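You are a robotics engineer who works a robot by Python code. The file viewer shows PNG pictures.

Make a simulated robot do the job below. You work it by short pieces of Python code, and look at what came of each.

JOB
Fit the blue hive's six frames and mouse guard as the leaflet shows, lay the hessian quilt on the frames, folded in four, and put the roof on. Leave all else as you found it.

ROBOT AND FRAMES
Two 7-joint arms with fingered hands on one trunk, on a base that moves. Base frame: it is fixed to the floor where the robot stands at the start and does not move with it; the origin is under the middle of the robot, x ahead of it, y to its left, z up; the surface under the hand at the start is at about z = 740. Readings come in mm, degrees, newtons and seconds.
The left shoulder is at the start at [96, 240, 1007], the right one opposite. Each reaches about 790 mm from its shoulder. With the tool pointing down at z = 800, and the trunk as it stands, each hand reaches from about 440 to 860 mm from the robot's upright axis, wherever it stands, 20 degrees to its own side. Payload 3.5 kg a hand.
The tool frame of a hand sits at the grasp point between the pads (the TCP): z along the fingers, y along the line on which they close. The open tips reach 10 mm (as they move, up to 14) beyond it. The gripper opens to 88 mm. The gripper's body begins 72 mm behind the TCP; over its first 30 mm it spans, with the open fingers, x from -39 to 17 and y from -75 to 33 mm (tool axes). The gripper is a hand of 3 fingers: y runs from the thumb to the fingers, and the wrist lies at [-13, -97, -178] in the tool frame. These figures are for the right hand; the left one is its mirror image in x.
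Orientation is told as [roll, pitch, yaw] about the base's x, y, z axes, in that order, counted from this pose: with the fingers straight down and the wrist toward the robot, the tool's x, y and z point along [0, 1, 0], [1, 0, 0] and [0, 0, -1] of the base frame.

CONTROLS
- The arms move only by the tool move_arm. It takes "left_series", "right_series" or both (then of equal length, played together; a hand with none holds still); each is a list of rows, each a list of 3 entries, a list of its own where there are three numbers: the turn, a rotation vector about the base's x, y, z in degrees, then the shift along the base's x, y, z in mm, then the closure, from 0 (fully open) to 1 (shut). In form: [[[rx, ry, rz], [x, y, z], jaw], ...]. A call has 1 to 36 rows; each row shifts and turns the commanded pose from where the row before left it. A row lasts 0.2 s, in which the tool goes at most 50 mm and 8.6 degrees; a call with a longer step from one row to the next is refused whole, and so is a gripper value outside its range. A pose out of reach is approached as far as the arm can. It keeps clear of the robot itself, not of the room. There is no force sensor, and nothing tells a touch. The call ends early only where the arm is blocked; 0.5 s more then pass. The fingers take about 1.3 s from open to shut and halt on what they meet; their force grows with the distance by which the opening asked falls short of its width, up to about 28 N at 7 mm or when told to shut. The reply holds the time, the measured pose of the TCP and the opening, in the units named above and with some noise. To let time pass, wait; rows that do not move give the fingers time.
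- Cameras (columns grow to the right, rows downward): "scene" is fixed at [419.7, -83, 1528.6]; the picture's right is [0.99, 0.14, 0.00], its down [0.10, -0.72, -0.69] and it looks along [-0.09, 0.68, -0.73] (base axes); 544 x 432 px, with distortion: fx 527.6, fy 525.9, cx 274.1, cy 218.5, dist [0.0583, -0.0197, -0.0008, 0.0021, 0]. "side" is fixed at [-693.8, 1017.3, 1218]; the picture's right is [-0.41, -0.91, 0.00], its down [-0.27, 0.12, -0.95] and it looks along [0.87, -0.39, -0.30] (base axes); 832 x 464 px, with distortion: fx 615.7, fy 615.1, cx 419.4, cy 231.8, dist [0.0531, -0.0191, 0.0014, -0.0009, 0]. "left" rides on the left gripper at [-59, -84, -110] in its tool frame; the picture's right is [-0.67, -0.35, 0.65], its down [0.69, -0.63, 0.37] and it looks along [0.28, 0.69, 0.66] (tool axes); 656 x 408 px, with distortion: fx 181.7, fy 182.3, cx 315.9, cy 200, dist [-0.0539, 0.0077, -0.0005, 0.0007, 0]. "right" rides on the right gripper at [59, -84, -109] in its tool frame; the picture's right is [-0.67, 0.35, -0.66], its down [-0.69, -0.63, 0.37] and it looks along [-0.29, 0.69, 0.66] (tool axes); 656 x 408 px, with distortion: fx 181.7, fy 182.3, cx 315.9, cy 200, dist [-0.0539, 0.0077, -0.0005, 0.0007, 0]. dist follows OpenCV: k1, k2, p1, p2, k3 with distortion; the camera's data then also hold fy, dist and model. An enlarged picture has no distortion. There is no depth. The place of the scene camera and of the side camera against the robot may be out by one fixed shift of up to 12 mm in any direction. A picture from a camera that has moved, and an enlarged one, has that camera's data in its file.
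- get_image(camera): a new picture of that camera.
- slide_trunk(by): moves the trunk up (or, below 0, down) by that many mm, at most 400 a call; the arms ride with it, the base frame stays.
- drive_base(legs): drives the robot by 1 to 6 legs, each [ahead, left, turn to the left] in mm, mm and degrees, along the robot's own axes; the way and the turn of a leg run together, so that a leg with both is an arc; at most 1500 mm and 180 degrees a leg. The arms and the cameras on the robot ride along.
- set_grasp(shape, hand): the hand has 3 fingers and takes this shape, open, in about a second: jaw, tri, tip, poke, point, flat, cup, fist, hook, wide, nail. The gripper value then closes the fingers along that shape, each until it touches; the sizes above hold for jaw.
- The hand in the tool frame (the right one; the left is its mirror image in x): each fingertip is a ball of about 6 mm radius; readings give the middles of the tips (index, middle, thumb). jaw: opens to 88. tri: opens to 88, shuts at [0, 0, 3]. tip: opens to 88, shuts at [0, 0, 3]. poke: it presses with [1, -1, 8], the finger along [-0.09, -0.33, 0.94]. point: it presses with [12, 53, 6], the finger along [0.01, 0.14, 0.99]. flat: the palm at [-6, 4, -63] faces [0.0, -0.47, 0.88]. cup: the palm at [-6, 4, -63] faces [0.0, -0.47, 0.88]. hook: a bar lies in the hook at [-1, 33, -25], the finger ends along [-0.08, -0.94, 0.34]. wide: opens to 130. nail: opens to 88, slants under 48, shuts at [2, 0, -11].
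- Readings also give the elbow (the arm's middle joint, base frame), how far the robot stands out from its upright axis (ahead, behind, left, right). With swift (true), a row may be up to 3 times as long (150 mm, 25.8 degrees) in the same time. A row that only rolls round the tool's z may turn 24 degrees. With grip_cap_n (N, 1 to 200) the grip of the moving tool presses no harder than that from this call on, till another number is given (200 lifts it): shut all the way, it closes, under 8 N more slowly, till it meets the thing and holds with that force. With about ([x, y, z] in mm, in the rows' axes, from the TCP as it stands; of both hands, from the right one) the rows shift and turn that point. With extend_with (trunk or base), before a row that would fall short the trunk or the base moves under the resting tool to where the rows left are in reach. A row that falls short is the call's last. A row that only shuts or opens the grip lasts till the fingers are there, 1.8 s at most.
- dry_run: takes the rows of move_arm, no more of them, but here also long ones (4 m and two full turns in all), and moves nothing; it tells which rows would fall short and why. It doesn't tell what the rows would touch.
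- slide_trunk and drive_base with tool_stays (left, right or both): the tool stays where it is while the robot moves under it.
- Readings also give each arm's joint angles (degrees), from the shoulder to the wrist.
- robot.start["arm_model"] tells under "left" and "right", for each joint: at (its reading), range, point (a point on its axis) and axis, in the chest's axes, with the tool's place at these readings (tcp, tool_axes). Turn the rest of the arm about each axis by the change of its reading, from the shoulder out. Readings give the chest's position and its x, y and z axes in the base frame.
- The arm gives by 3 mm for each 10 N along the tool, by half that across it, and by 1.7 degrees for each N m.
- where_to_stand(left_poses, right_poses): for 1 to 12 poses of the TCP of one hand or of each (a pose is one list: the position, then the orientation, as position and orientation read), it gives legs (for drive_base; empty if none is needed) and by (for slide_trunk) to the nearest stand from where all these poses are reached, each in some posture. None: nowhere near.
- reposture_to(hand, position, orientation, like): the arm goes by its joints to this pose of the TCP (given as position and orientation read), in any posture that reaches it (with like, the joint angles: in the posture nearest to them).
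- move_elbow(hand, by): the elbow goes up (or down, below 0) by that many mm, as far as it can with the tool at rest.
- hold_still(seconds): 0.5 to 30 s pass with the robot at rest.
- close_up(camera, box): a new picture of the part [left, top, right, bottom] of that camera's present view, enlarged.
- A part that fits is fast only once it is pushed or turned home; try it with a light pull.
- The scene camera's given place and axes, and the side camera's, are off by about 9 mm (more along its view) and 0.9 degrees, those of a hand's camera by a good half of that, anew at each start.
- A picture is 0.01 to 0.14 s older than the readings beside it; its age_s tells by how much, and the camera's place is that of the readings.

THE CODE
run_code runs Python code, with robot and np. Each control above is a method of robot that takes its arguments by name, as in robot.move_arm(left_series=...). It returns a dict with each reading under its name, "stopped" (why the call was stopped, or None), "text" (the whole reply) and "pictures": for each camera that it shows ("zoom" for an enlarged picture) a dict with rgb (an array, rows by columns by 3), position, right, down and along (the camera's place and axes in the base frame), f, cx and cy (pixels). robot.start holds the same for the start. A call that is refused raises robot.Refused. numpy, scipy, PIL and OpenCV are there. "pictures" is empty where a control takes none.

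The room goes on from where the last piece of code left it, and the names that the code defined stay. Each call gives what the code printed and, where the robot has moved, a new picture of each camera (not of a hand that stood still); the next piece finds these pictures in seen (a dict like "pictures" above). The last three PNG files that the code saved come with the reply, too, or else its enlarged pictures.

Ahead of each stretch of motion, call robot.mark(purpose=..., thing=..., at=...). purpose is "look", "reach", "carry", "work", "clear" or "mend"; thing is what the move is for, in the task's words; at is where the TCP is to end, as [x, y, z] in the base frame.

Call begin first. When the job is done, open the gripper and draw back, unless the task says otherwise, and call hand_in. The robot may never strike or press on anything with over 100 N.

Request:
begin()

```text
The code runs in /workdir/runs/start0.
time: 0.0
left_position: [363.2, 428.3, 1006.4]
left_orientation: [-0.1, 0.0, 0.1]
left_finger_gap: 88.0
left_shape: jaw
left_fingertips: [[-6.2, 49.7, 1.8], [8.8, 49.6, 2.6], [0.1, -49.8, 0.1]]
left_joint angles: [-25.9, 82.0, 85.0, 126.7, 134.1, -111.3, 62.4]
left_elbow: [53.7, 539.3, 1014.9]
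right_position: [397.6, 77.8, 1006.6]
right_orientation: [0.0, 0.1, 0.0]
right_finger_gap: 87.5
right_shape: jaw
right_fingertips: [[5.1, 49.8, 1.9], [-8.3, 49.8, 3.1], [0.3, -50.8, 2.0]]
right_joint angles: [153.9, 35.3, -86.9, 112.9, -113.0, 99.4, -101.1]
right_elbow: [329.9, -214.5, 1254.1]
trunk travel left (down, up): [-104.0, 350.0]
robot x, y, heading: [-3.8, 1.6, -0.1]
stands out: [461.0, 241.0, 608.0, 292.0]
chest position: [68.5, 2.2, 1013.9]
chest axes: [[0.9477, -0.0006, -0.3191], [0.0, 1.0, -0.0019], [0.3191, 0.0018, 0.9477]]
at 0 s; pictures: scene, right, left, side
```

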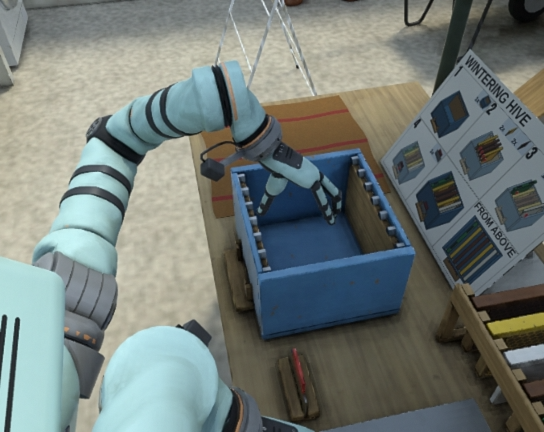

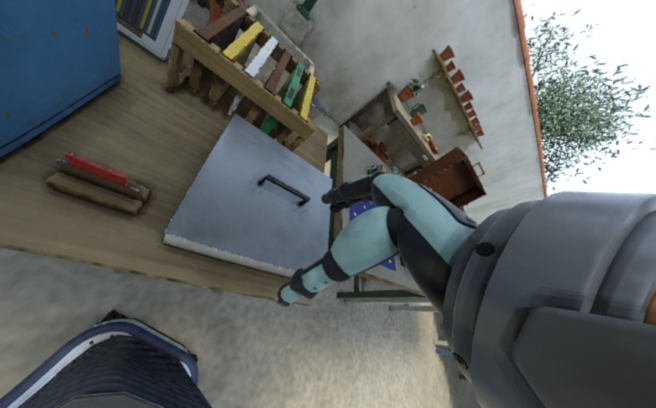

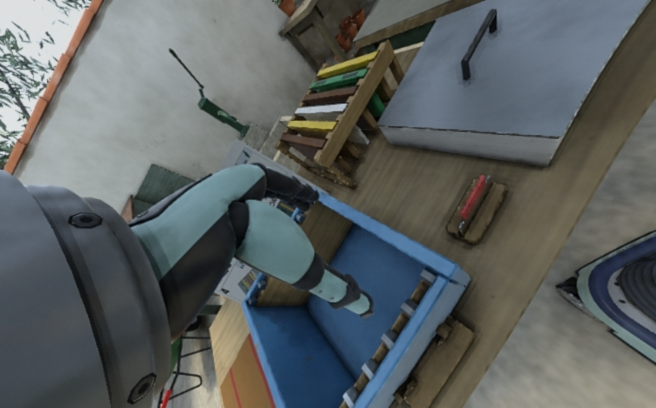

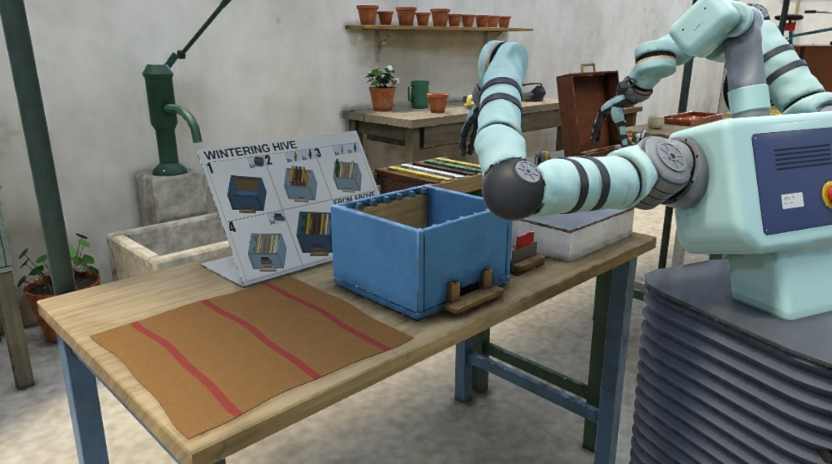

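```python
import numpy as np, cv2
from PIL import Image
print(robot.start.keys())
print(robot.start['arm_model'])
r=robot.close_up(camera='scene', box=[380,45,544,300])
print(r['text'])
for k,v in r['pictures'].items(): print(k, {a:(b.shape if a=='rgb' else b) for a,b in v.items()})
Image.fromarray(r['pictures']['zoom']['rgb']).save('a.png')
r=robot.close_up(camera='side', box=[190,125,390,295])
Image.fromarray(r['pictures']['zoom']['rgb']).save('b.png')
```

```text
dict_keys(['stopped', 'text', 'time', 'left_position', 'left_orientation', 'left_finger_gap', 'left_shape', 'left_fingertips', 'left_joint angles', 'left_elbow', 'right_position', 'right_orientation', 'right_finger_gap', 'right_shape', 'right_fingertips', 'right_joint angles', 'right_elbow', 'trunk travel left (down, up)', 'robot x, y, heading', 'stands out', 'chest position', 'chest axes', 'pictures', 'arm_model'])
{'left': {'at': [-25.91, 82.0, 85.04, 126.67, 134.07, -111.27, 62.37], 'range': [[-66.0, 170.0], [-23.0, 147.0], [-147.0, 147.0], [2.0, 144.0], [-164.0, 164.0], [-164.0, 164.0], [-172.0, 172.0]], 'point': [[36.4, 171.1, 0.7], [27.7, 237.9, 2.7], [10.9, 326.2, -6.0], [-14.9, 537.4, -1.5], [33.5, 522.5, 80.0], [128.2, 436.3, 226.3], [173.6, 436.5, 195.3]], 'axis': [[0.0015, -0.9548, -0.2972], [0.9007, 0.1304, -0.4143], [0.1862, -0.9777, 0.0972], [0.8635, 0.1157, -0.491], [-0.4872, 0.4433, -0.7524], [-0.845, -0.401, -0.3538], [-0.8265, -0.0023, 0.5629]], 'slides': [False, False, False, False, False, False, False], 'tcp': [277.1, 424.2, 89.0], 'tool_axes': [[-0.0006, 1.0, 0.0031], [0.947, -0.0004, 0.3213], [0.3213, 0.0032, -0.947]]}, 'right': {'at': [153.93, 35.33, -86.85, 112.87, -112.98, 99.35, -101.06], 'range': [[-66.0, 170.0], [-23.0, 147.0], [-147.0, 147.0], [2.0, 144.0], [-164.0, 164.0], [-164.0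, 164.0], [-172.0, 172.0]], 'point': [[36.6, -174.9, 0.1], [45.3, -231.2, 36.2], [82.8, -235.4, 118.3], [172.7, -216.4, 310.1], [177.3, -120.9, 303.1], [161.5, 61.1, 236.5], [206.9, 61.2, 205.5]], 'axis': [[-0.0004, -0.9559, 0.2938], [0.8997, -0.1286, -0.4172], [0.4148, -0.0465, 0.9087], [-0.9058, 0.074, 0.4172], [-0.0813, 0.936, -0.3426], [-0.0659, 0.1687, -0.9835], [0.8261, 0.0026, -0.5635]], 'slides': [False, False, False, False, False, False, False], 'tcp': [310.2, 74.3, 99.2], 'tool_axes': [[-0.0012, 1.0, 0.0028], [0.9472, 0.0003, 0.3206], [0.3206, 0.003, -0.9472]]}}
1.71 times; it has an f, cx and cy of its own
zoom {'position': array([ 419.7,  -83. , 1528.6]), 'right': array([0.9906, 0.1368, 0.    ]), 'down': array([ 0.0992, -0.7184, -0.6885]), 'along': array([-0.0942,  0.682 , -0.7253]), 'f': 904.6, 'cx': 76.9, 'cy': 295.4, 'age_s': 0.034, 'rgb': (435, 544, 3)}
at 0 s; pictures: a.png, b.png
```

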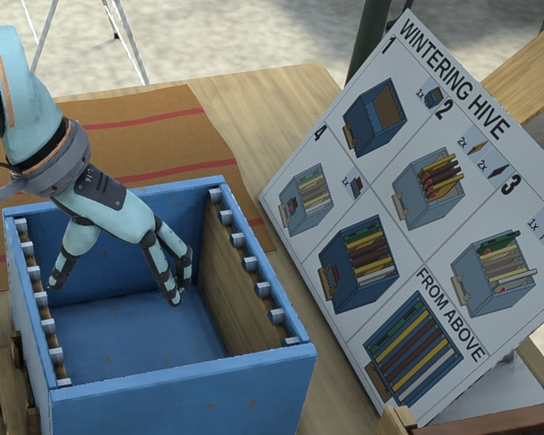

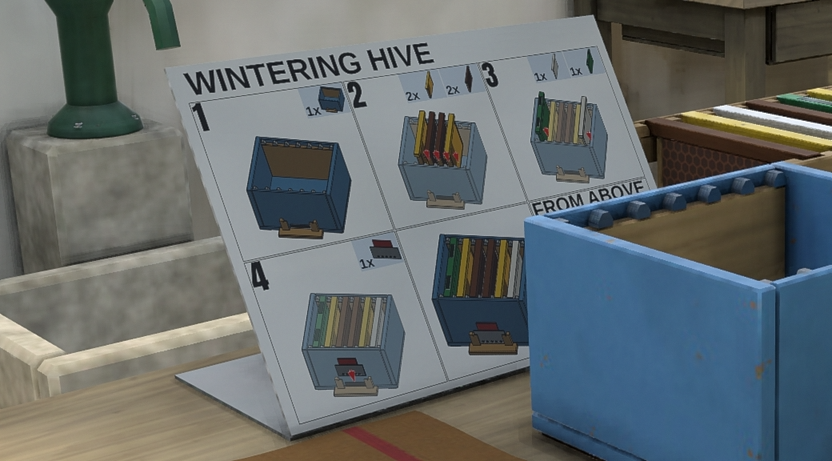

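```python
def zoom(cam, box, fn):
    r=robot.close_up(camera=cam, box=box)
    p=r['pictures']['zoom']
    Image.fromarray(p['rgb']).save(fn)
    print(fn, r['text'], p['rgb'].shape, p['f'],p['cx'],p['cy'])
    return p
z1=zoom('side',[272,132,372,208],'a.png')
z2=zoom('side',[235,200,345,282],'b.png')
z3=zoom('scene',[435,195,535,285],'c.png')
```

```text
a.png 6.06 times; it has an f, cx and cy of its own (461, 832, 3) 3733.7 1004.8 604.9
b.png 5.62 times; it has an f, cx and cy of its own (461, 832, 3) 3461.0 1140.1 178.7
c.png 4.85 times; it has an f, cx and cy of its own (435, 544, 3) 2561.0 -739.1 113.5
at 0 s; pictures: a.png, b.png, c.png
```

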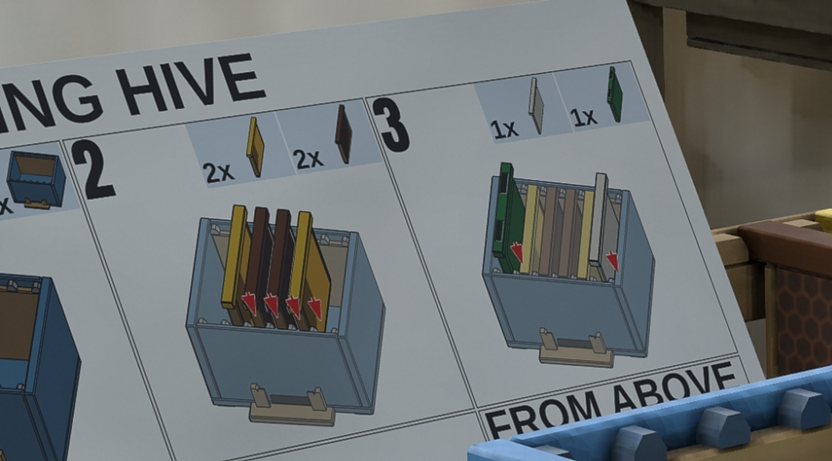

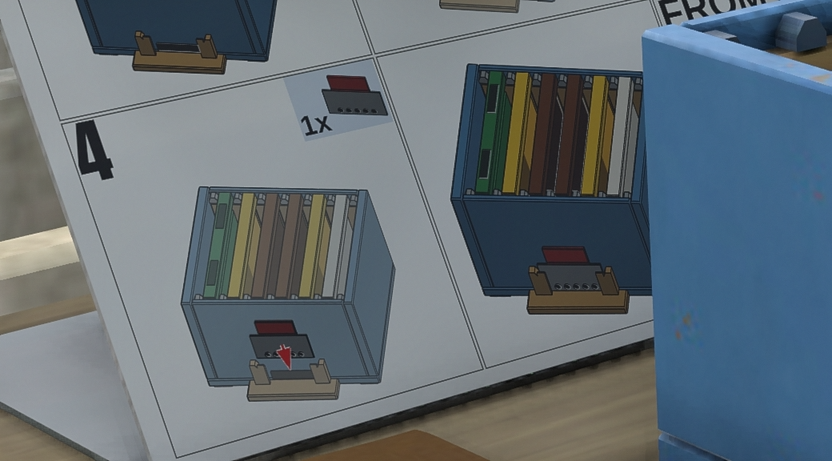

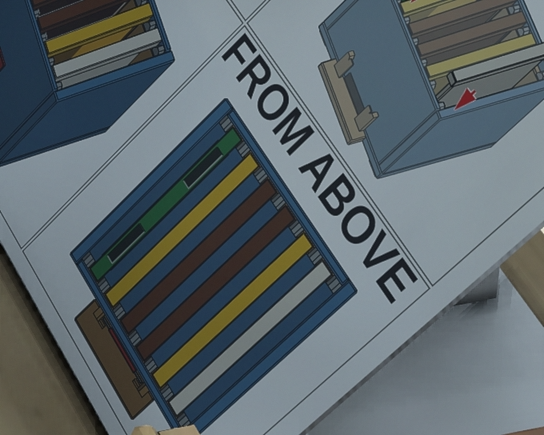

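```python
z4=zoom('scene',[215,140,425,345],'a.png')
z5=zoom('scene',[420,270,544,432],'b.png')
z6=zoom('scene',[250,330,360,432],'c.png')
```

```text
a.png 2.12 times; it has an f, cx and cy of its own (435, 544, 3) 1119.4 175.6 166.7
b.png 2.71 times; it has an f, cx and cy of its own (435, 544, 3) 1430.1 -194.5 -138.2
c.png 4.30 times; it has an f, cx and cy of its own (435, 544, 3) 2270.9 140.0 -479.5
at 0 s; pictures: a.png, b.png, c.png
```

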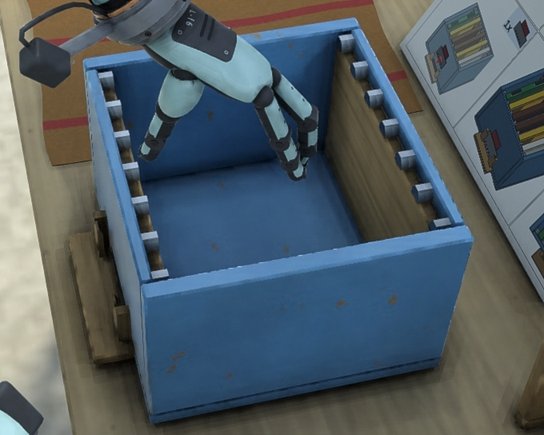

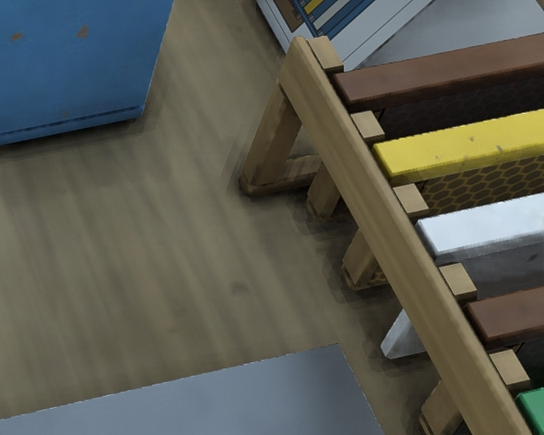

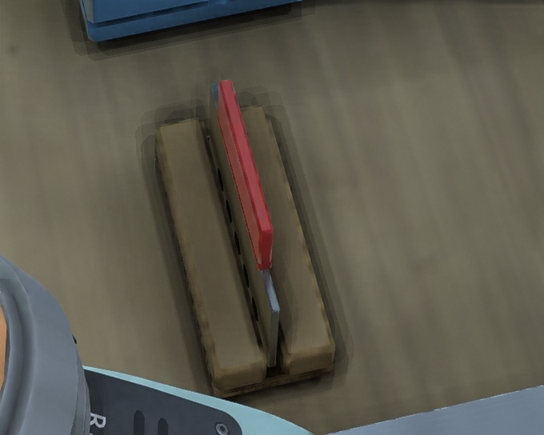

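```python
z7=zoom('side',[410,205,570,325],'a.png')
z8=zoom('side',[365,140,505,215],'b.png')
z9=zoom('side',[70,255,430,455],'c.png')
```

```text
a.png 3.84 times; it has an f, cx and cy of its own (461, 832, 3) 2365.7 145.4 102.8
b.png 5.95 times; it has an f, cx and cy of its own (461, 832, 3) 3661.2 323.3 553.4
c.png 2.31 times; it has an f, cx and cy of its own (461, 832, 3) 1425.2 801.5 -52.3
at 0 s; pictures: a.png, b.png, c.png
```

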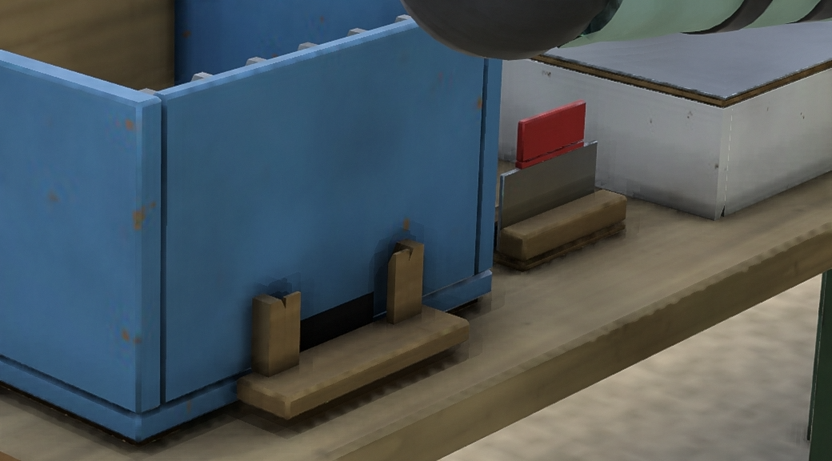

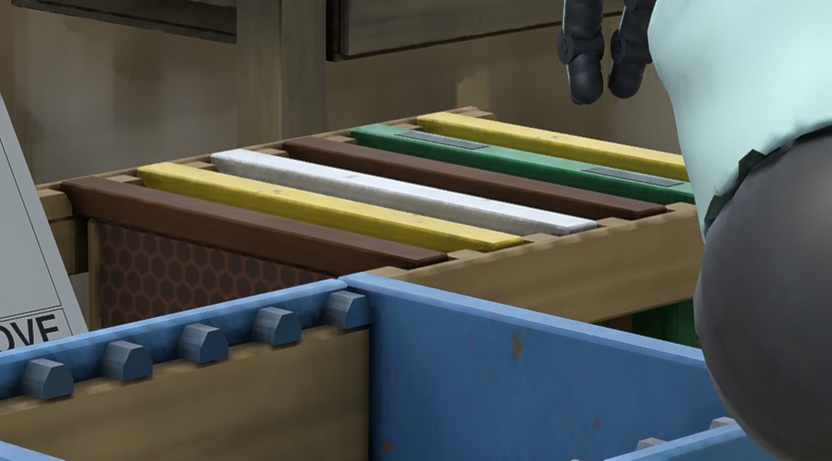

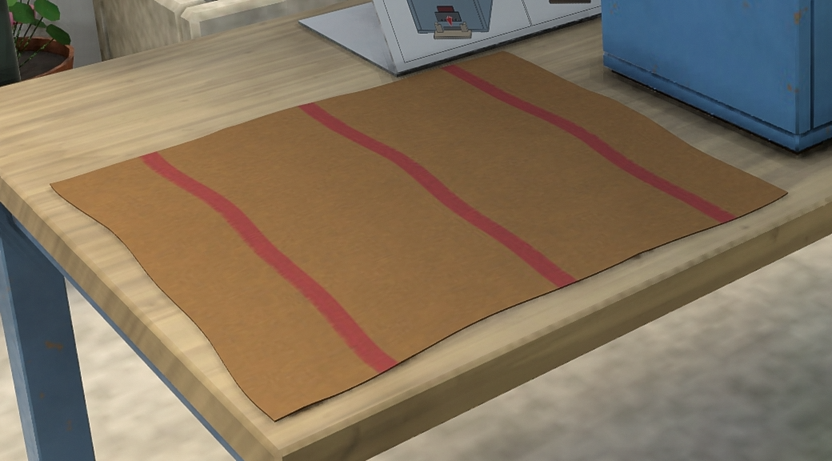

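```python
z10=zoom('right',[150,0,340,160],'a.png')
z11=zoom('left',[260,30,430,200],'b.png')
z12=zoom('right',[30,120,190,240],'c.png')
```

```text
a.png 2.31 times; it has an f, cx and cy of its own (412, 656, 3) 420.5 508.9 504.0
b.png 2.29 times; it has an f, cx and cy of its own (412, 656, 3) 415.5 256.7 411.5
c.png 3.11 times; it has an f, cx and cy of its own (412, 656, 3) 565.2 1021.8 273.2
at 0 s; pictures: a.png, b.png, c.png
```

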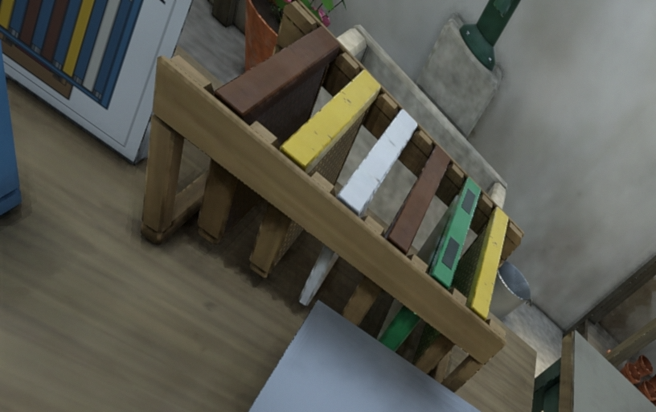

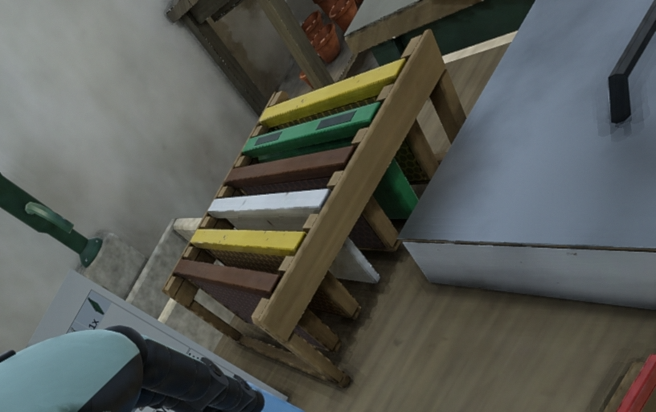

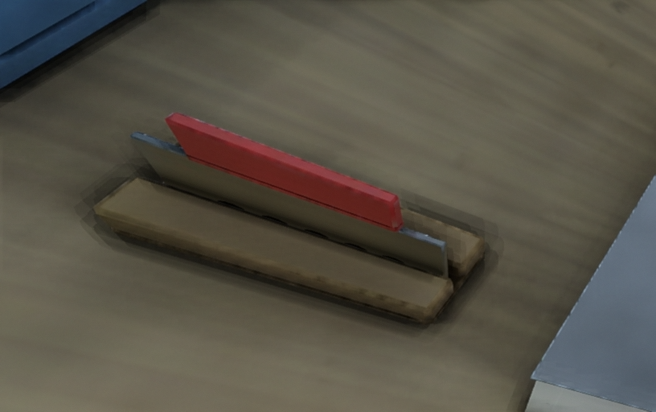

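```python
S=robot.start['pictures']
for k,v in S.items(): print(k, {a:(b.shape if a=='rgb' else b) for a,b in v.items()})
def camR(p): return np.array([p['right'],p['down'],p['along']],float)
def Kd(p):
    K=np.array([[p['f'],0,p['cx']],[0,p.get('fy',p['f']),p['cy']],[0,0,1.]])
    d=np.array(p.get('dist',[0,0,0,0,0]),float)
    return K,d
def ray(p,u,v):
    K,d=Kd(p)
    x=cv2.undistortPointsIter(np.array([[[u,v]]],float),K,d,None,None,(cv2.TERM_CRITERIA_COUNT|cv2.TERM_CRITERIA_EPS,100,1e-9))[0,0]
    r=camR(p).T@np.array([x[0],x[1],1.])
    return np.array(p['position'],float), r/np.linalg.norm(r)
def onz(p,u,v,z):
    o,r=ray(p,u,v); return o+r*(z-o[2])/r[2]
def proj(p,X):
    X=np.atleast_2d(np.array(X,float))
    c=(X-np.array(p['position']))@camR(p).T
    K,d=Kd(p)
    return cv2.projectPoints(c,np.zeros(3),np.zeros(3),K,d)[0][:,0]
def tri(*obs):
    A=np.zeros((3,3));b=np.zeros(3);rs=[]
    for p,u,v in obs:
        o,r=ray(p,u,v);M=np.eye(3)-np.outer(r,r);A+=M;b+=M@o;rs.append((o,r))
    X=np.linalg.solve(A,b)
    return X,[round(float(np.linalg.norm(np.cross(X-o,r))),1) for o,r in rs]
np.set_printoptions(precision=1,suppress=True)
from PIL import ImageDraw
def show(p,fn,box=None,s=2,pts=None,grid=None,lines=None):
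    im=Image.fromarray(p['rgb'])
    if box is None: box=[0,0,im.width,im.height]
    im=im.crop(box).resize((int((box[2]-box[0])*s),int((box[3]-box[1])*s)),Image.BICUBIC)
    d=ImageDraw.Draw(im)
    f=lambda q:((q[0]+.5-box[0])*s,(q[1]+.5-box[1])*s)
    if grid:
        for x in range(-(-box[0]//grid)*grid,box[2],grid):
            d.line([f((x,box[1]-1)),f((x,box[3]))],fill=(255,255,0),width=1) if False else None
            d.text((f((x,0))[0]-8,2),str(x),fill=(255,255,0))
            for y in range(-(-box[1]//grid)*grid,box[3],grid):
                a=f((x,y)); d.ellipse([a[0]-1,a[1]-1,a[0]+1,a[1]+1],fill=(255,255,0))
        for y in range(-(-box[1]//grid)*grid,box[3],grid): d.text((2,f((0,y))[1]-5),str(y),fill=(255,255,0))
    if pts is not None:
        for q in proj(p,pts):
            a=f(q); d.ellipse([a[0]-3,a[1]-3,a[0]+3,a[1]+3],outline=(255,0,255))
    if lines is not None:
        for A,B in lines:
            P=np.linspace(A,B,12); q=proj(p,P); d.line([f(x) for x in q],fill=(255,0,255),width=1)
    im.save(fn)
zs=zoom('side',[320,170,530,330],'a.png')
zl=zoom('left',[220,180,490,408],'b.png')
zr=zoom('right',[0,0,200,200],'c.png')
```

```text
scene {'position': array([ 419.7,  -83. , 1528.6]), 'right': array([0.9906, 0.1368, 0.    ]), 'down': array([ 0.0992, -0.7184, -0.6885]), 'along': array([-0.0942,  0.682 , -0.7253]), 'f': 527.6, 'cx': 274.1, 'cy': 218.5, 'fy': 525.9, 'dist': array([ 0.0583, -0.0197, -0.0008,  0.0021,  0.    ]), 'model': 'radial', 'age_s': 0.034, 'rgb': (432, 544, 3)}
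right {'position': array([ 314.7,  136.6, 1115.4]), 'right': array([ 0.349 , -0.6701,  0.6551]), 'down': array([-0.6303, -0.6852, -0.365 ]), 'along': array([ 0.6935, -0.2855, -0.6615]), 'f': 181.7, 'cx': 315.9, 'cy': 200.0, 'fy': 182.3, 'dist': array([-0.0539,  0.0077, -0.0005,  0.0007,  0.    ]), 'model': 'radial', 'age_s': 0.027, 'rgb': (408, 656, 3)}
left {'position': array([ 279.4,  368.8, 1117. ]), 'right': array([-0.3484, -0.6704, -0.655 ]), 'down': array([-0.6301,  0.685 , -0.3659]), 'along': array([ 0.694 ,  0.2852, -0.6611]), 'f': 181.7, 'cx': 315.9, 'cy': 200.0, 'fy': 182.3, 'dist': array([-0.0539,  0.0077, -0.0005,  0.0007,  0.    ]), 'model': 'radial', 'age_s': 0.017, 'rgb': (408, 656, 3)}
side {'position': array([-693.8, 1017.3, 1218. ]), 'right': array([-0.4076, -0.9132,  0.    ]), 'down': array([-0.2739,  0.1222, -0.954 ]), 'along': array([ 0.8711, -0.3888, -0.2999]), 'f': 615.7, 'cx': 419.4, 'cy': 231.8, 'fy': 615.1, 'dist': array([ 0.0531, -0.0191,  0.0014, -0.0009,  0.    ]), 'model': 'radial', 'age_s': 0.034, 'rgb': (464, 832, 3)}
a.png 2.88 times; it has an f, cx and cy of its own (461, 832, 3) 1774.2 399.7 178.1
b.png 1.66 times; it has an f, cx and cy of its own (412, 656, 3) 300.8 256.1 34.3
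c.png 1.87 times; it has an f, cx and cy of its own (412, 656, 3) 339.7 699.1 410.8
at 0 s; pictures: a.png, b.png, c.png
```

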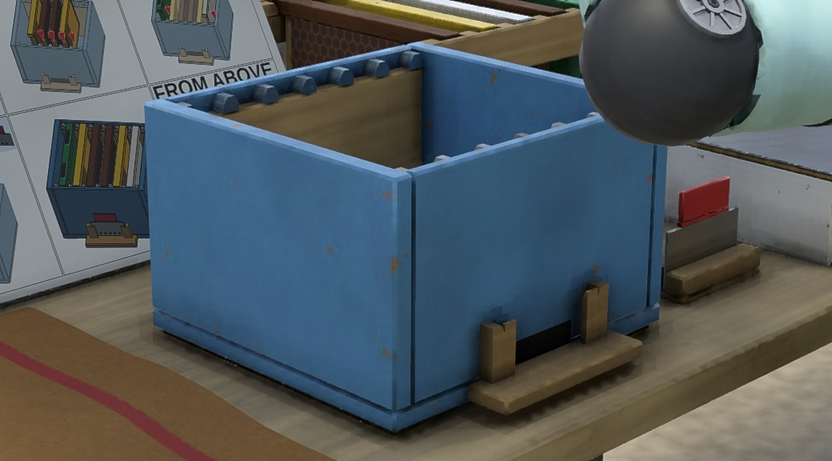

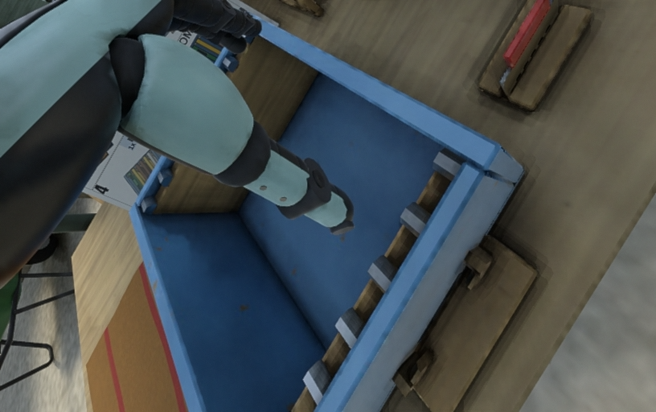

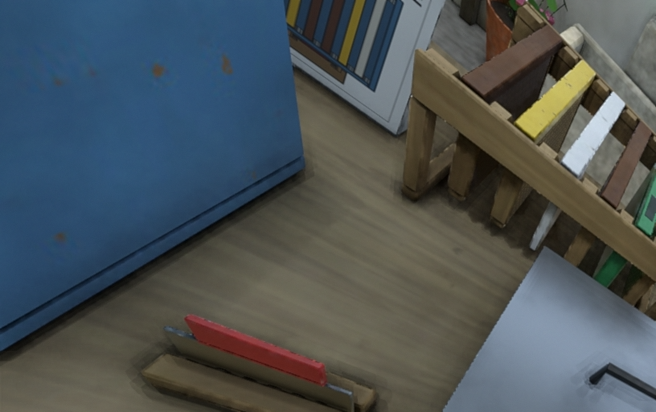

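```python
print('FLt',tri((z4,84,60),(zs,402,172)))
print('BLt',tri((z4,357,19),(zs,146,102)), tri((z4,357,19),(zs,146,102),(zl,131,207)))
print('BRt',tri((z4,472,230),(zs,412,43)))
print('FRt',tri((z4,143,288),(zl,499,147)))
print('FRb',tri((z4,152,424),(zs,660,318)))
print('BRb',tri((z4,442,365),(zr,304,168)))
print('guard red top +y',tri((z6,226,82),(z7,520,120),(z12,174,115)))
print('guard red top -y',tri((z6,266,232),(z7,584,101),(z12,396,196)))
print('guard plate top +y',tri((z6,214,86),(z7,501,175),(z12,135,133)))
print('guard plate top -y',tri((z6,276,310),(z7,597,142),(z12,446,243)))
for n,(u,v) in dict(FL=(275,420),FR=(787,193),BR=(505,51),BL=(50,184)).items(): print('quilt',n,onz(z9,u,v,741))
for n,(u,v) in dict(FR=(215,218),BL=(337,96)).items(): print('quilt scene',n,onz(S['scene'],u,v,741))
# rack bars: near ends and far ends
near_r=[(232,108),(293,158),(349,205),(396,244),(441,280),(477,314)]
far_r=[(330,37),(371,79),(409,117),(442,150),(474,181),(502,210)]
near_l=[(277,285),(302,240),(325,197),(353,153),(377,110),(402,66)]
far_l=[(178,264),(194,235),(212,204),(231,174),(247,144),(264,115)]
for i in range(6): print(i,tri((z10,*near_r[i]),(z11,*near_l[i])),tri((z10,*far_r[i]),(z11,*far_l[i])))
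print('handle',tri((S['right'],264,176),(S['left'],463,62)),tri((S['right'],308,198),(S['left'],494,11)))
print('roof',tri((S['right'],165,232),(S['left'],562,135)),tri((S['right'],235,114),(S['left'],378,124)))
```

```text
FLt (array([242.6, 604.8, 905.4]), [8.1, 8.1])
BLt (array([469.6, 695.7, 903. ]), [6.1, 6.1]) (array([458.9, 701.5, 904. ]), [13.2, 7.2, 12.3])
BRt (array([555.3, 457.1, 906.2]), [9.8, 9.8])
FRt (array([320.1, 373.7, 911.7]), [14.2, 14.2])
FRb (array([330.2, 365.3, 739.3]), [12.1, 12.1])
BRb (array([574.4, 484.8, 706.4]), [1.8, 1.8])
guard red top +y (array([385.2, 315.2, 812.5]), [12.0, 10.7, 2.5])
guard red top -y (array([404.9, 260.8, 811.8]), [12.5, 12.4, 1.2])
guard plate top +y (array([379.9, 329.8, 783.6]), [11.9, 10.9, 2.6])
guard plate top -y (array([410.3, 246.6, 783.1]), [13.4, 12.7, 1.2])
quilt FL [  27.  1008.8  741. ]
quilt FR [157.3 648.9 741. ]
quilt BR [516.1 771.8 741. ]
quilt BL [ 389.8 1135.   741. ]
quilt scene FR [196.6 642.3 741. ]
quilt scene BL [ 420.  1120.9  741. ]
0 (array([643.7, 387.3, 877.7]), [3.8, 3.8]) (array([856.3, 467.8, 880.5]), [2.1, 2.1])
1 (array([651.6, 340.4, 884.3]), [3.0, 3.0]) (array([873. , 424.6, 880.6]), [1.6, 1.6])
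2 (array([668.2, 296.9, 884.9]), [2.0, 2.0]) (array([883.3, 377.6, 883.6]), [1.9, 1.9])
3 (array([675. , 252.7, 889.7]), [2.6, 2.6]) (array([888.3, 332.2, 887.3]), [2.9, 2.9])
4 (array([692.8, 209.7, 889.7]), [2.7, 2.7]) (array([906.8, 289.6, 887.8]), [2.9, 2.9])
5 (array([705.5, 167.3, 890.2]), [0.8, 0.8]) (array([923.5, 247.1, 887.2]), [3.0, 3.0])
handle (array([529.9, 135.8, 859.5]), [0.7, 0.7]) (array([559. ,  46.7, 865.8]), [3.6, 3.6])
roof (array([371.4, 174.4, 819.1]), [6.5, 6.5]) (array([632.4, 270.1, 813.4]), [3.6, 3.6])
at 0 s; pictures: none, as the robot has not moved
```

```python
zb=zoom('right',[0,230,300,408],'a.png')
zb2=zoom('side',[520,150,832,464],'b.png')
zb3=zoom('scene',[0,0,300,432],'c.png')
th=np.radians(19); U=np.array([np.cos(th),np.sin(th),0]); W=np.array([-np.sin(th),np.cos(th),0])
def T(p): p=np.array(p); return np.array([p@U,p@W,p[2]])
for q in [(0,247),(140,272),(270,297)]: print('edge',T(onz(S['right'],*q,740)))
for q in [(190,140),(230,380)]: print('edge scene',T(onz(S['scene'],*q,740)))
for q in [(197,466),(656,238)]: print('edge side',T(onz(S['side'],*q,740)))
poses=[[750,427,880,0,0,109],[814,207,880,0,0,109],[750,427,1070,0,0,109],[814,207,1070,0,0,109],[368,618,895,0,0,109],[426,448,895,0,0,109],[368,618,1070,0,0,109],[426,448,1070,0,0,109]]
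try:
    print(robot.where_to_stand(right_poses=poses))
except Exception as e: print(e)
poses=[p[:5]+[-71] for p in poses]
try:
    print(robot.where_to_stand(left_poses=poses))
except Exception as e: print(e)
```

```text
a.png 1.96 times; it has an f, cx and cy of its own (412, 656, 3) 356.5 687.2 -47.6
b.png 1.48 times; it has an f, cx and cy of its own (461, 832, 3) 909.2 210.5 120.7
c.png 1.01 times; it has an f, cx and cy of its own (435, 544, 3) 534.9 276.1 219.7
edge [362.7 177.9 740. ]
edge [368.4  48.4 740. ]
edge [ 374.6 -171.6  740. ]
edge scene [366.9 813.3 740. ]
edge scene [376.8 184.4 740. ]
edge side [298.7 959.2 740. ]
edge side [ 346.3 -247.   740. ]
{'stopped': None, 'text': 'legs: [[150.0, 150.0, 0.0], [0.0, 0.0, 60.0]]\nby: 0.0', 'legs': [[150.0, 150.0, 0.0], [0.0, 0.0, 60.0]], 'by': 0.0, 'pictures': {}}
{'stopped': None, 'text': 'legs: [[75.0, 225.0, 0.0], [0.0, 0.0, -60.0]]\nby: 100.0', 'legs': [[75.0, 225.0, 0.0], [0.0, 0.0, -60.0]], 'by': 100.0, 'pictures': {}}
at 0 s; pictures: scene, side, a.png, b.png, c.png
```

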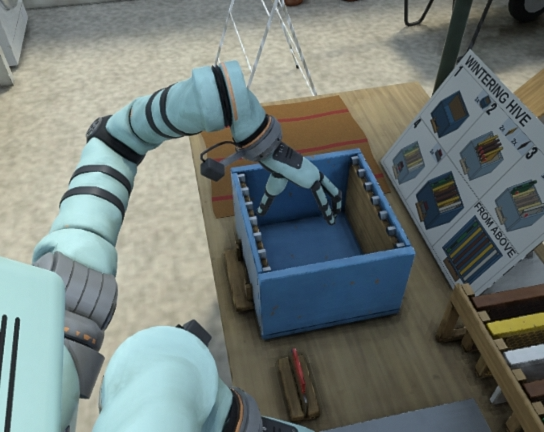

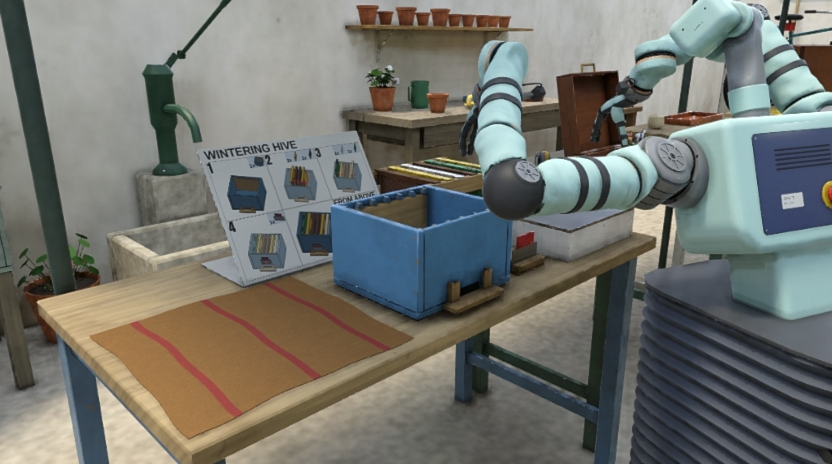

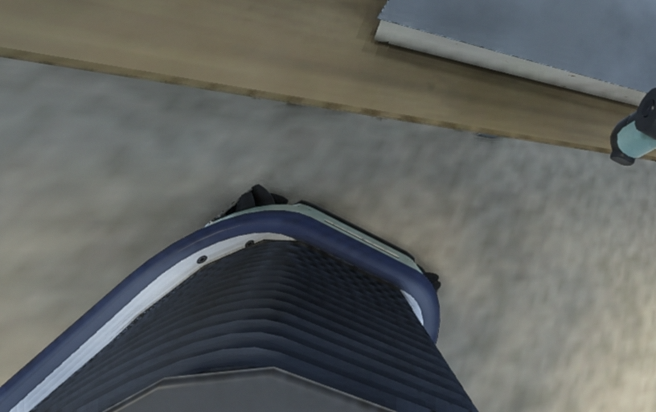

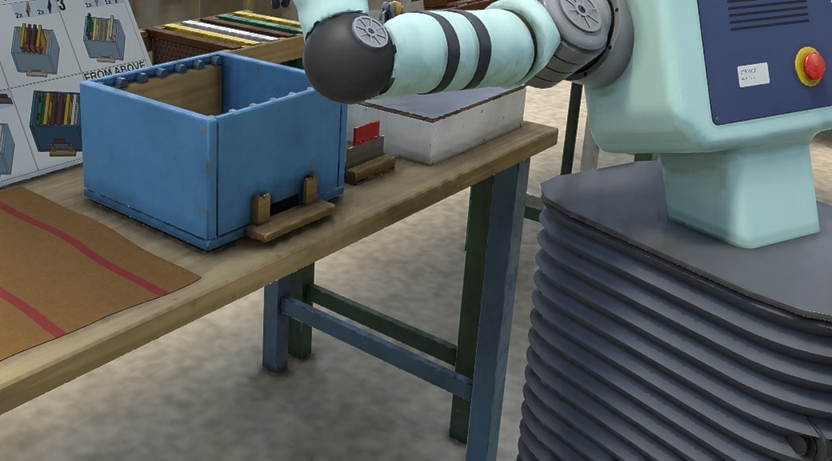

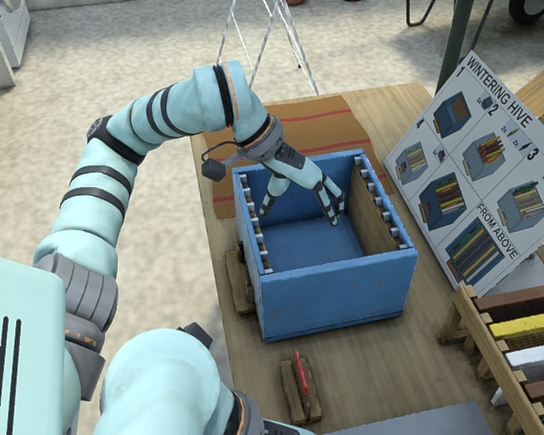

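```python
from scipy.spatial.transform import Rotation as Rot
from scipy.optimize import least_squares
AM=robot.start['arm_model']
R0=np.array([[0,1,0],[1,0,0],[0,0,-1.]]).T
def ori2R(o): return Rot.from_euler('xyz',o,degrees=True).as_matrix()@R0
def R2ori(R): return Rot.from_matrix(R@R0.T).as_euler('xyz',degrees=True)
def fk(h,q):
    m=AM[h]; R=np.eye(3); t=np.zeros(3); pts=[]
    for i in range(7):
        a=np.array(m['axis'][i]); a/=np.linalg.norm(a); p=np.array(m['point'][i])
        pts.append(R@p+t)
        Ri=Rot.from_rotvec(a*np.radians(q[i]-m['at'][i])).as_matrix()
        t=R@(p-Ri@p)+t; R=R@Ri
    return R@np.array(m['tcp'])+t, R@np.array(m['tool_axes']).T, np.array(pts)
def chest(st): return np.array(st['chest position']), np.array(st['chest axes']).T
st=robot.start
cp,cR=chest(st)
for h in ['left','right']:
    p,R,pts=fk(h,st[h+'_joint angles']); print(cR@p+cp,R2ori(cR@R),(pts@cR.T+cp))
def ik(h,pos,R,cp,cR,q0,wq=0.02):
    rg=np.array(AM[h]['range']); pl=cR.T@(np.array(pos)-cp); Rl=cR.T@R
    def f(q):
        p,Rq,_=fk(h,q); return np.r_[p-pl, 200*Rot.from_matrix(Rq@Rl.T).as_rotvec(), wq*(q-q0)]
    q0=np.array(q0,float)
    s=least_squares(f,np.clip(q0,rg[:,0]+2.1,rg[:,1]-2.1),bounds=(rg[:,0]+2,rg[:,1]-2))
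    return s.x,np.linalg.norm(s.fun[:6])
for z in [760,790]:
    print(z,[onz(zb,*q,z) for q in [(272,369),(160,380),(385,409)]],[onz(zb2,*q,z) for q in [(541,184),(543,203),(565,174),(720,292),(815,318)]])
for z in [100,250]:
    print(z,[onz(zb,*q,z) for q in [(258,186),(300,202),(415,260),(438,280),(275,210),(130,285)]])
```

```text
[ 359.4  426.2 1008.8] [ 0.1 -0.1 -0. ] [[ 103.2  173.3 1002.6]
 [  95.6  240.1 1007.2]
 [  76.9  328.4 1004.1]
 [  53.9  539.6 1016.2]
 [ 125.8  524.8 1078. ]
 [ 262.3  438.7 1186.5]
 [ 295.4  438.8 1142.6]]
[ 394.2   76.1 1008.2] [-0.1 -0.1  0. ] [[ 103.2 -172.7 1002.6]
 [ 123.  -229.  1034.2]
 [ 184.8 -233.  1100. ]
 [ 331.3 -213.6 1252.9]
 [ 333.4 -118.1 1244.5]
 [ 297.1   63.7 1185.9]
 [ 330.3   63.6 1142. ]]
760 [array([228.4,  77.9, 760. ]), array([215.3, 116.6, 760. ]), array([228.3,  11. , 760. ])] [array([186.2, 126.8, 760. ]), array([133. , 173.4, 760. ]), array([202.2,  67.8, 760. ]), array([-129.4,  179.4,  760. ]), array([-205.3,  141.4,  760. ])]
790 [array([235.7,  82.8, 790. ]), array([223.7, 118.3, 790. ]), array([235.6,  21.6, 790. ])] [array([128.6, 185.1, 790. ]), array([ 78.8, 228.7, 790. ]), array([143.5, 130. , 790. ]), array([-166.4,  234.3,  790. ]), array([-237.3,  198.8,  790. ])]
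100 [array([230.7, 180. , 100. ]), array([235.6, 113.3, 100. ]), array([ 234.4, -114.4,  100. ]), array([ 224.2, -175.2,  100. ]), array([214.8, 133.1, 100. ]), array([ 94.2, 198. , 100. ])]
250 [array([243.1, 173.6, 250. ]), array([247.3, 116.7, 250. ]), array([246.2, -77.4, 250. ]), array([ 237.6, -129.1,  250. ]), array([229.6, 133.6, 250. ]), array([126.7, 189. , 250. ])]
at 0 s; pictures: none, as the robot has not moved
```

```python
import time, pickle
def hires(cam,box,s=4,base=None):
    # mosaic of enlarged tiles, undistorted, one pinhole model
    Wd,Hd={'scene':(544,432),'side':(832,464),'left':(656,408),'right':(656,408)}[cam]
    b=S[cam]; tw,thh=Wd/s*0.97,Hd/s*0.97
    nx=int(np.ceil((box[2]-box[0])/(tw*0.93))); ny=int(np.ceil((box[3]-box[1])/(thh*0.93)))
    tiles=[]
    for j in range(ny):
        for i in range(nx):
            x0=box[0]+(0 if nx==1 else i*(box[2]-box[0]-tw)/(nx-1)); y0=box[1]+(0 if ny==1 else j*(box[3]-box[1]-thh)/(ny-1))
            x0=min(max(x0,0),Wd-tw); y0=min(max(y0,0),Hd-thh)
            tiles.append(robot.close_up(camera=cam,box=[int(x0),int(y0),int(x0+tw),int(y0+thh)])['pictures']['zoom'])
    F=b['f']*s
    xs=[];ys=[]
    for t in tiles:
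        h,w=t['rgb'].shape[:2]; k=F/t['f']
        xs+= [(0-t['cx'])*k,(w-t['cx'])*k]; ys+=[(0-t['cy'])*k,(h-t['cy'])*k]
    cx,cy=-np.floor(min(xs)),-np.floor(min(ys)); Wo,Ho=int(max(xs)+cx),int(max(ys)+cy)
    out=np.zeros((Ho,Wo,3),np.uint8)
    for t in tiles:
        k=F/t['f']; M=np.array([[k,0,cx-k*t['cx']],[0,k,cy-k*t['cy']]])
        im=cv2.warpAffine(t['rgb'],M,(Wo,Ho),flags=cv2.INTER_CUBIC)
        m=cv2.warpAffine(np.pad(np.full(np.array(t['rgb'].shape[:2])-6,255,np.uint8),3),M,(Wo,Ho),flags=cv2.INTER_NEAREST)>0
        out[m]=im[m]
    p=dict(rgb=out,f=F,cx=cx,cy=cy,cam=cam)
    for a in ['position','right','down','along']: p[a]=np.mean([t[a] for t in tiles],axis=0)
    p['spread']=np.std([t['position'] for t in tiles],axis=0)
    return p
t0=time.time()
H={}
H['sc0']=hires('scene',[180,70,544,432],4)
print(time.time()-t0)
H['sd0']=hires('side',[30,90,670,464],3.5)
print(time.time()-t0)
H['l0']=hires('left',[200,0,656,408],3.5)
H['r0']=hires('right',[0,0,400,330],3.5)
print(time.time()-t0)
for k,v in H.items(): print(k,v['rgb'].shape,v['position'],v['spread'])
Image.fromarray(H['sc0']['rgb']).save('a.png');Image.fromarray(H['l0']['rgb']).save('b.png');Image.fromarray(H['r0']['rgb']).save('c.png')
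```

```text
10.636047601699829
25.839457511901855
50.44563579559326
sc0 (1446, 1444, 3) [ 419.7  -83.  1528.6] [0. 0. 0.]
sd0 (1299, 2230, 3) [-693.8 1017.3 1218. ] [0. 0. 0.]
l0 (1569, 1766, 3) [ 279.4  368.8 1117. ] [0. 0. 0.]
r0 (1285, 1552, 3) [ 314.7  136.6 1115.4] [0. 0. 0.]
at 0 s; pictures: a.png, b.png, c.png
```

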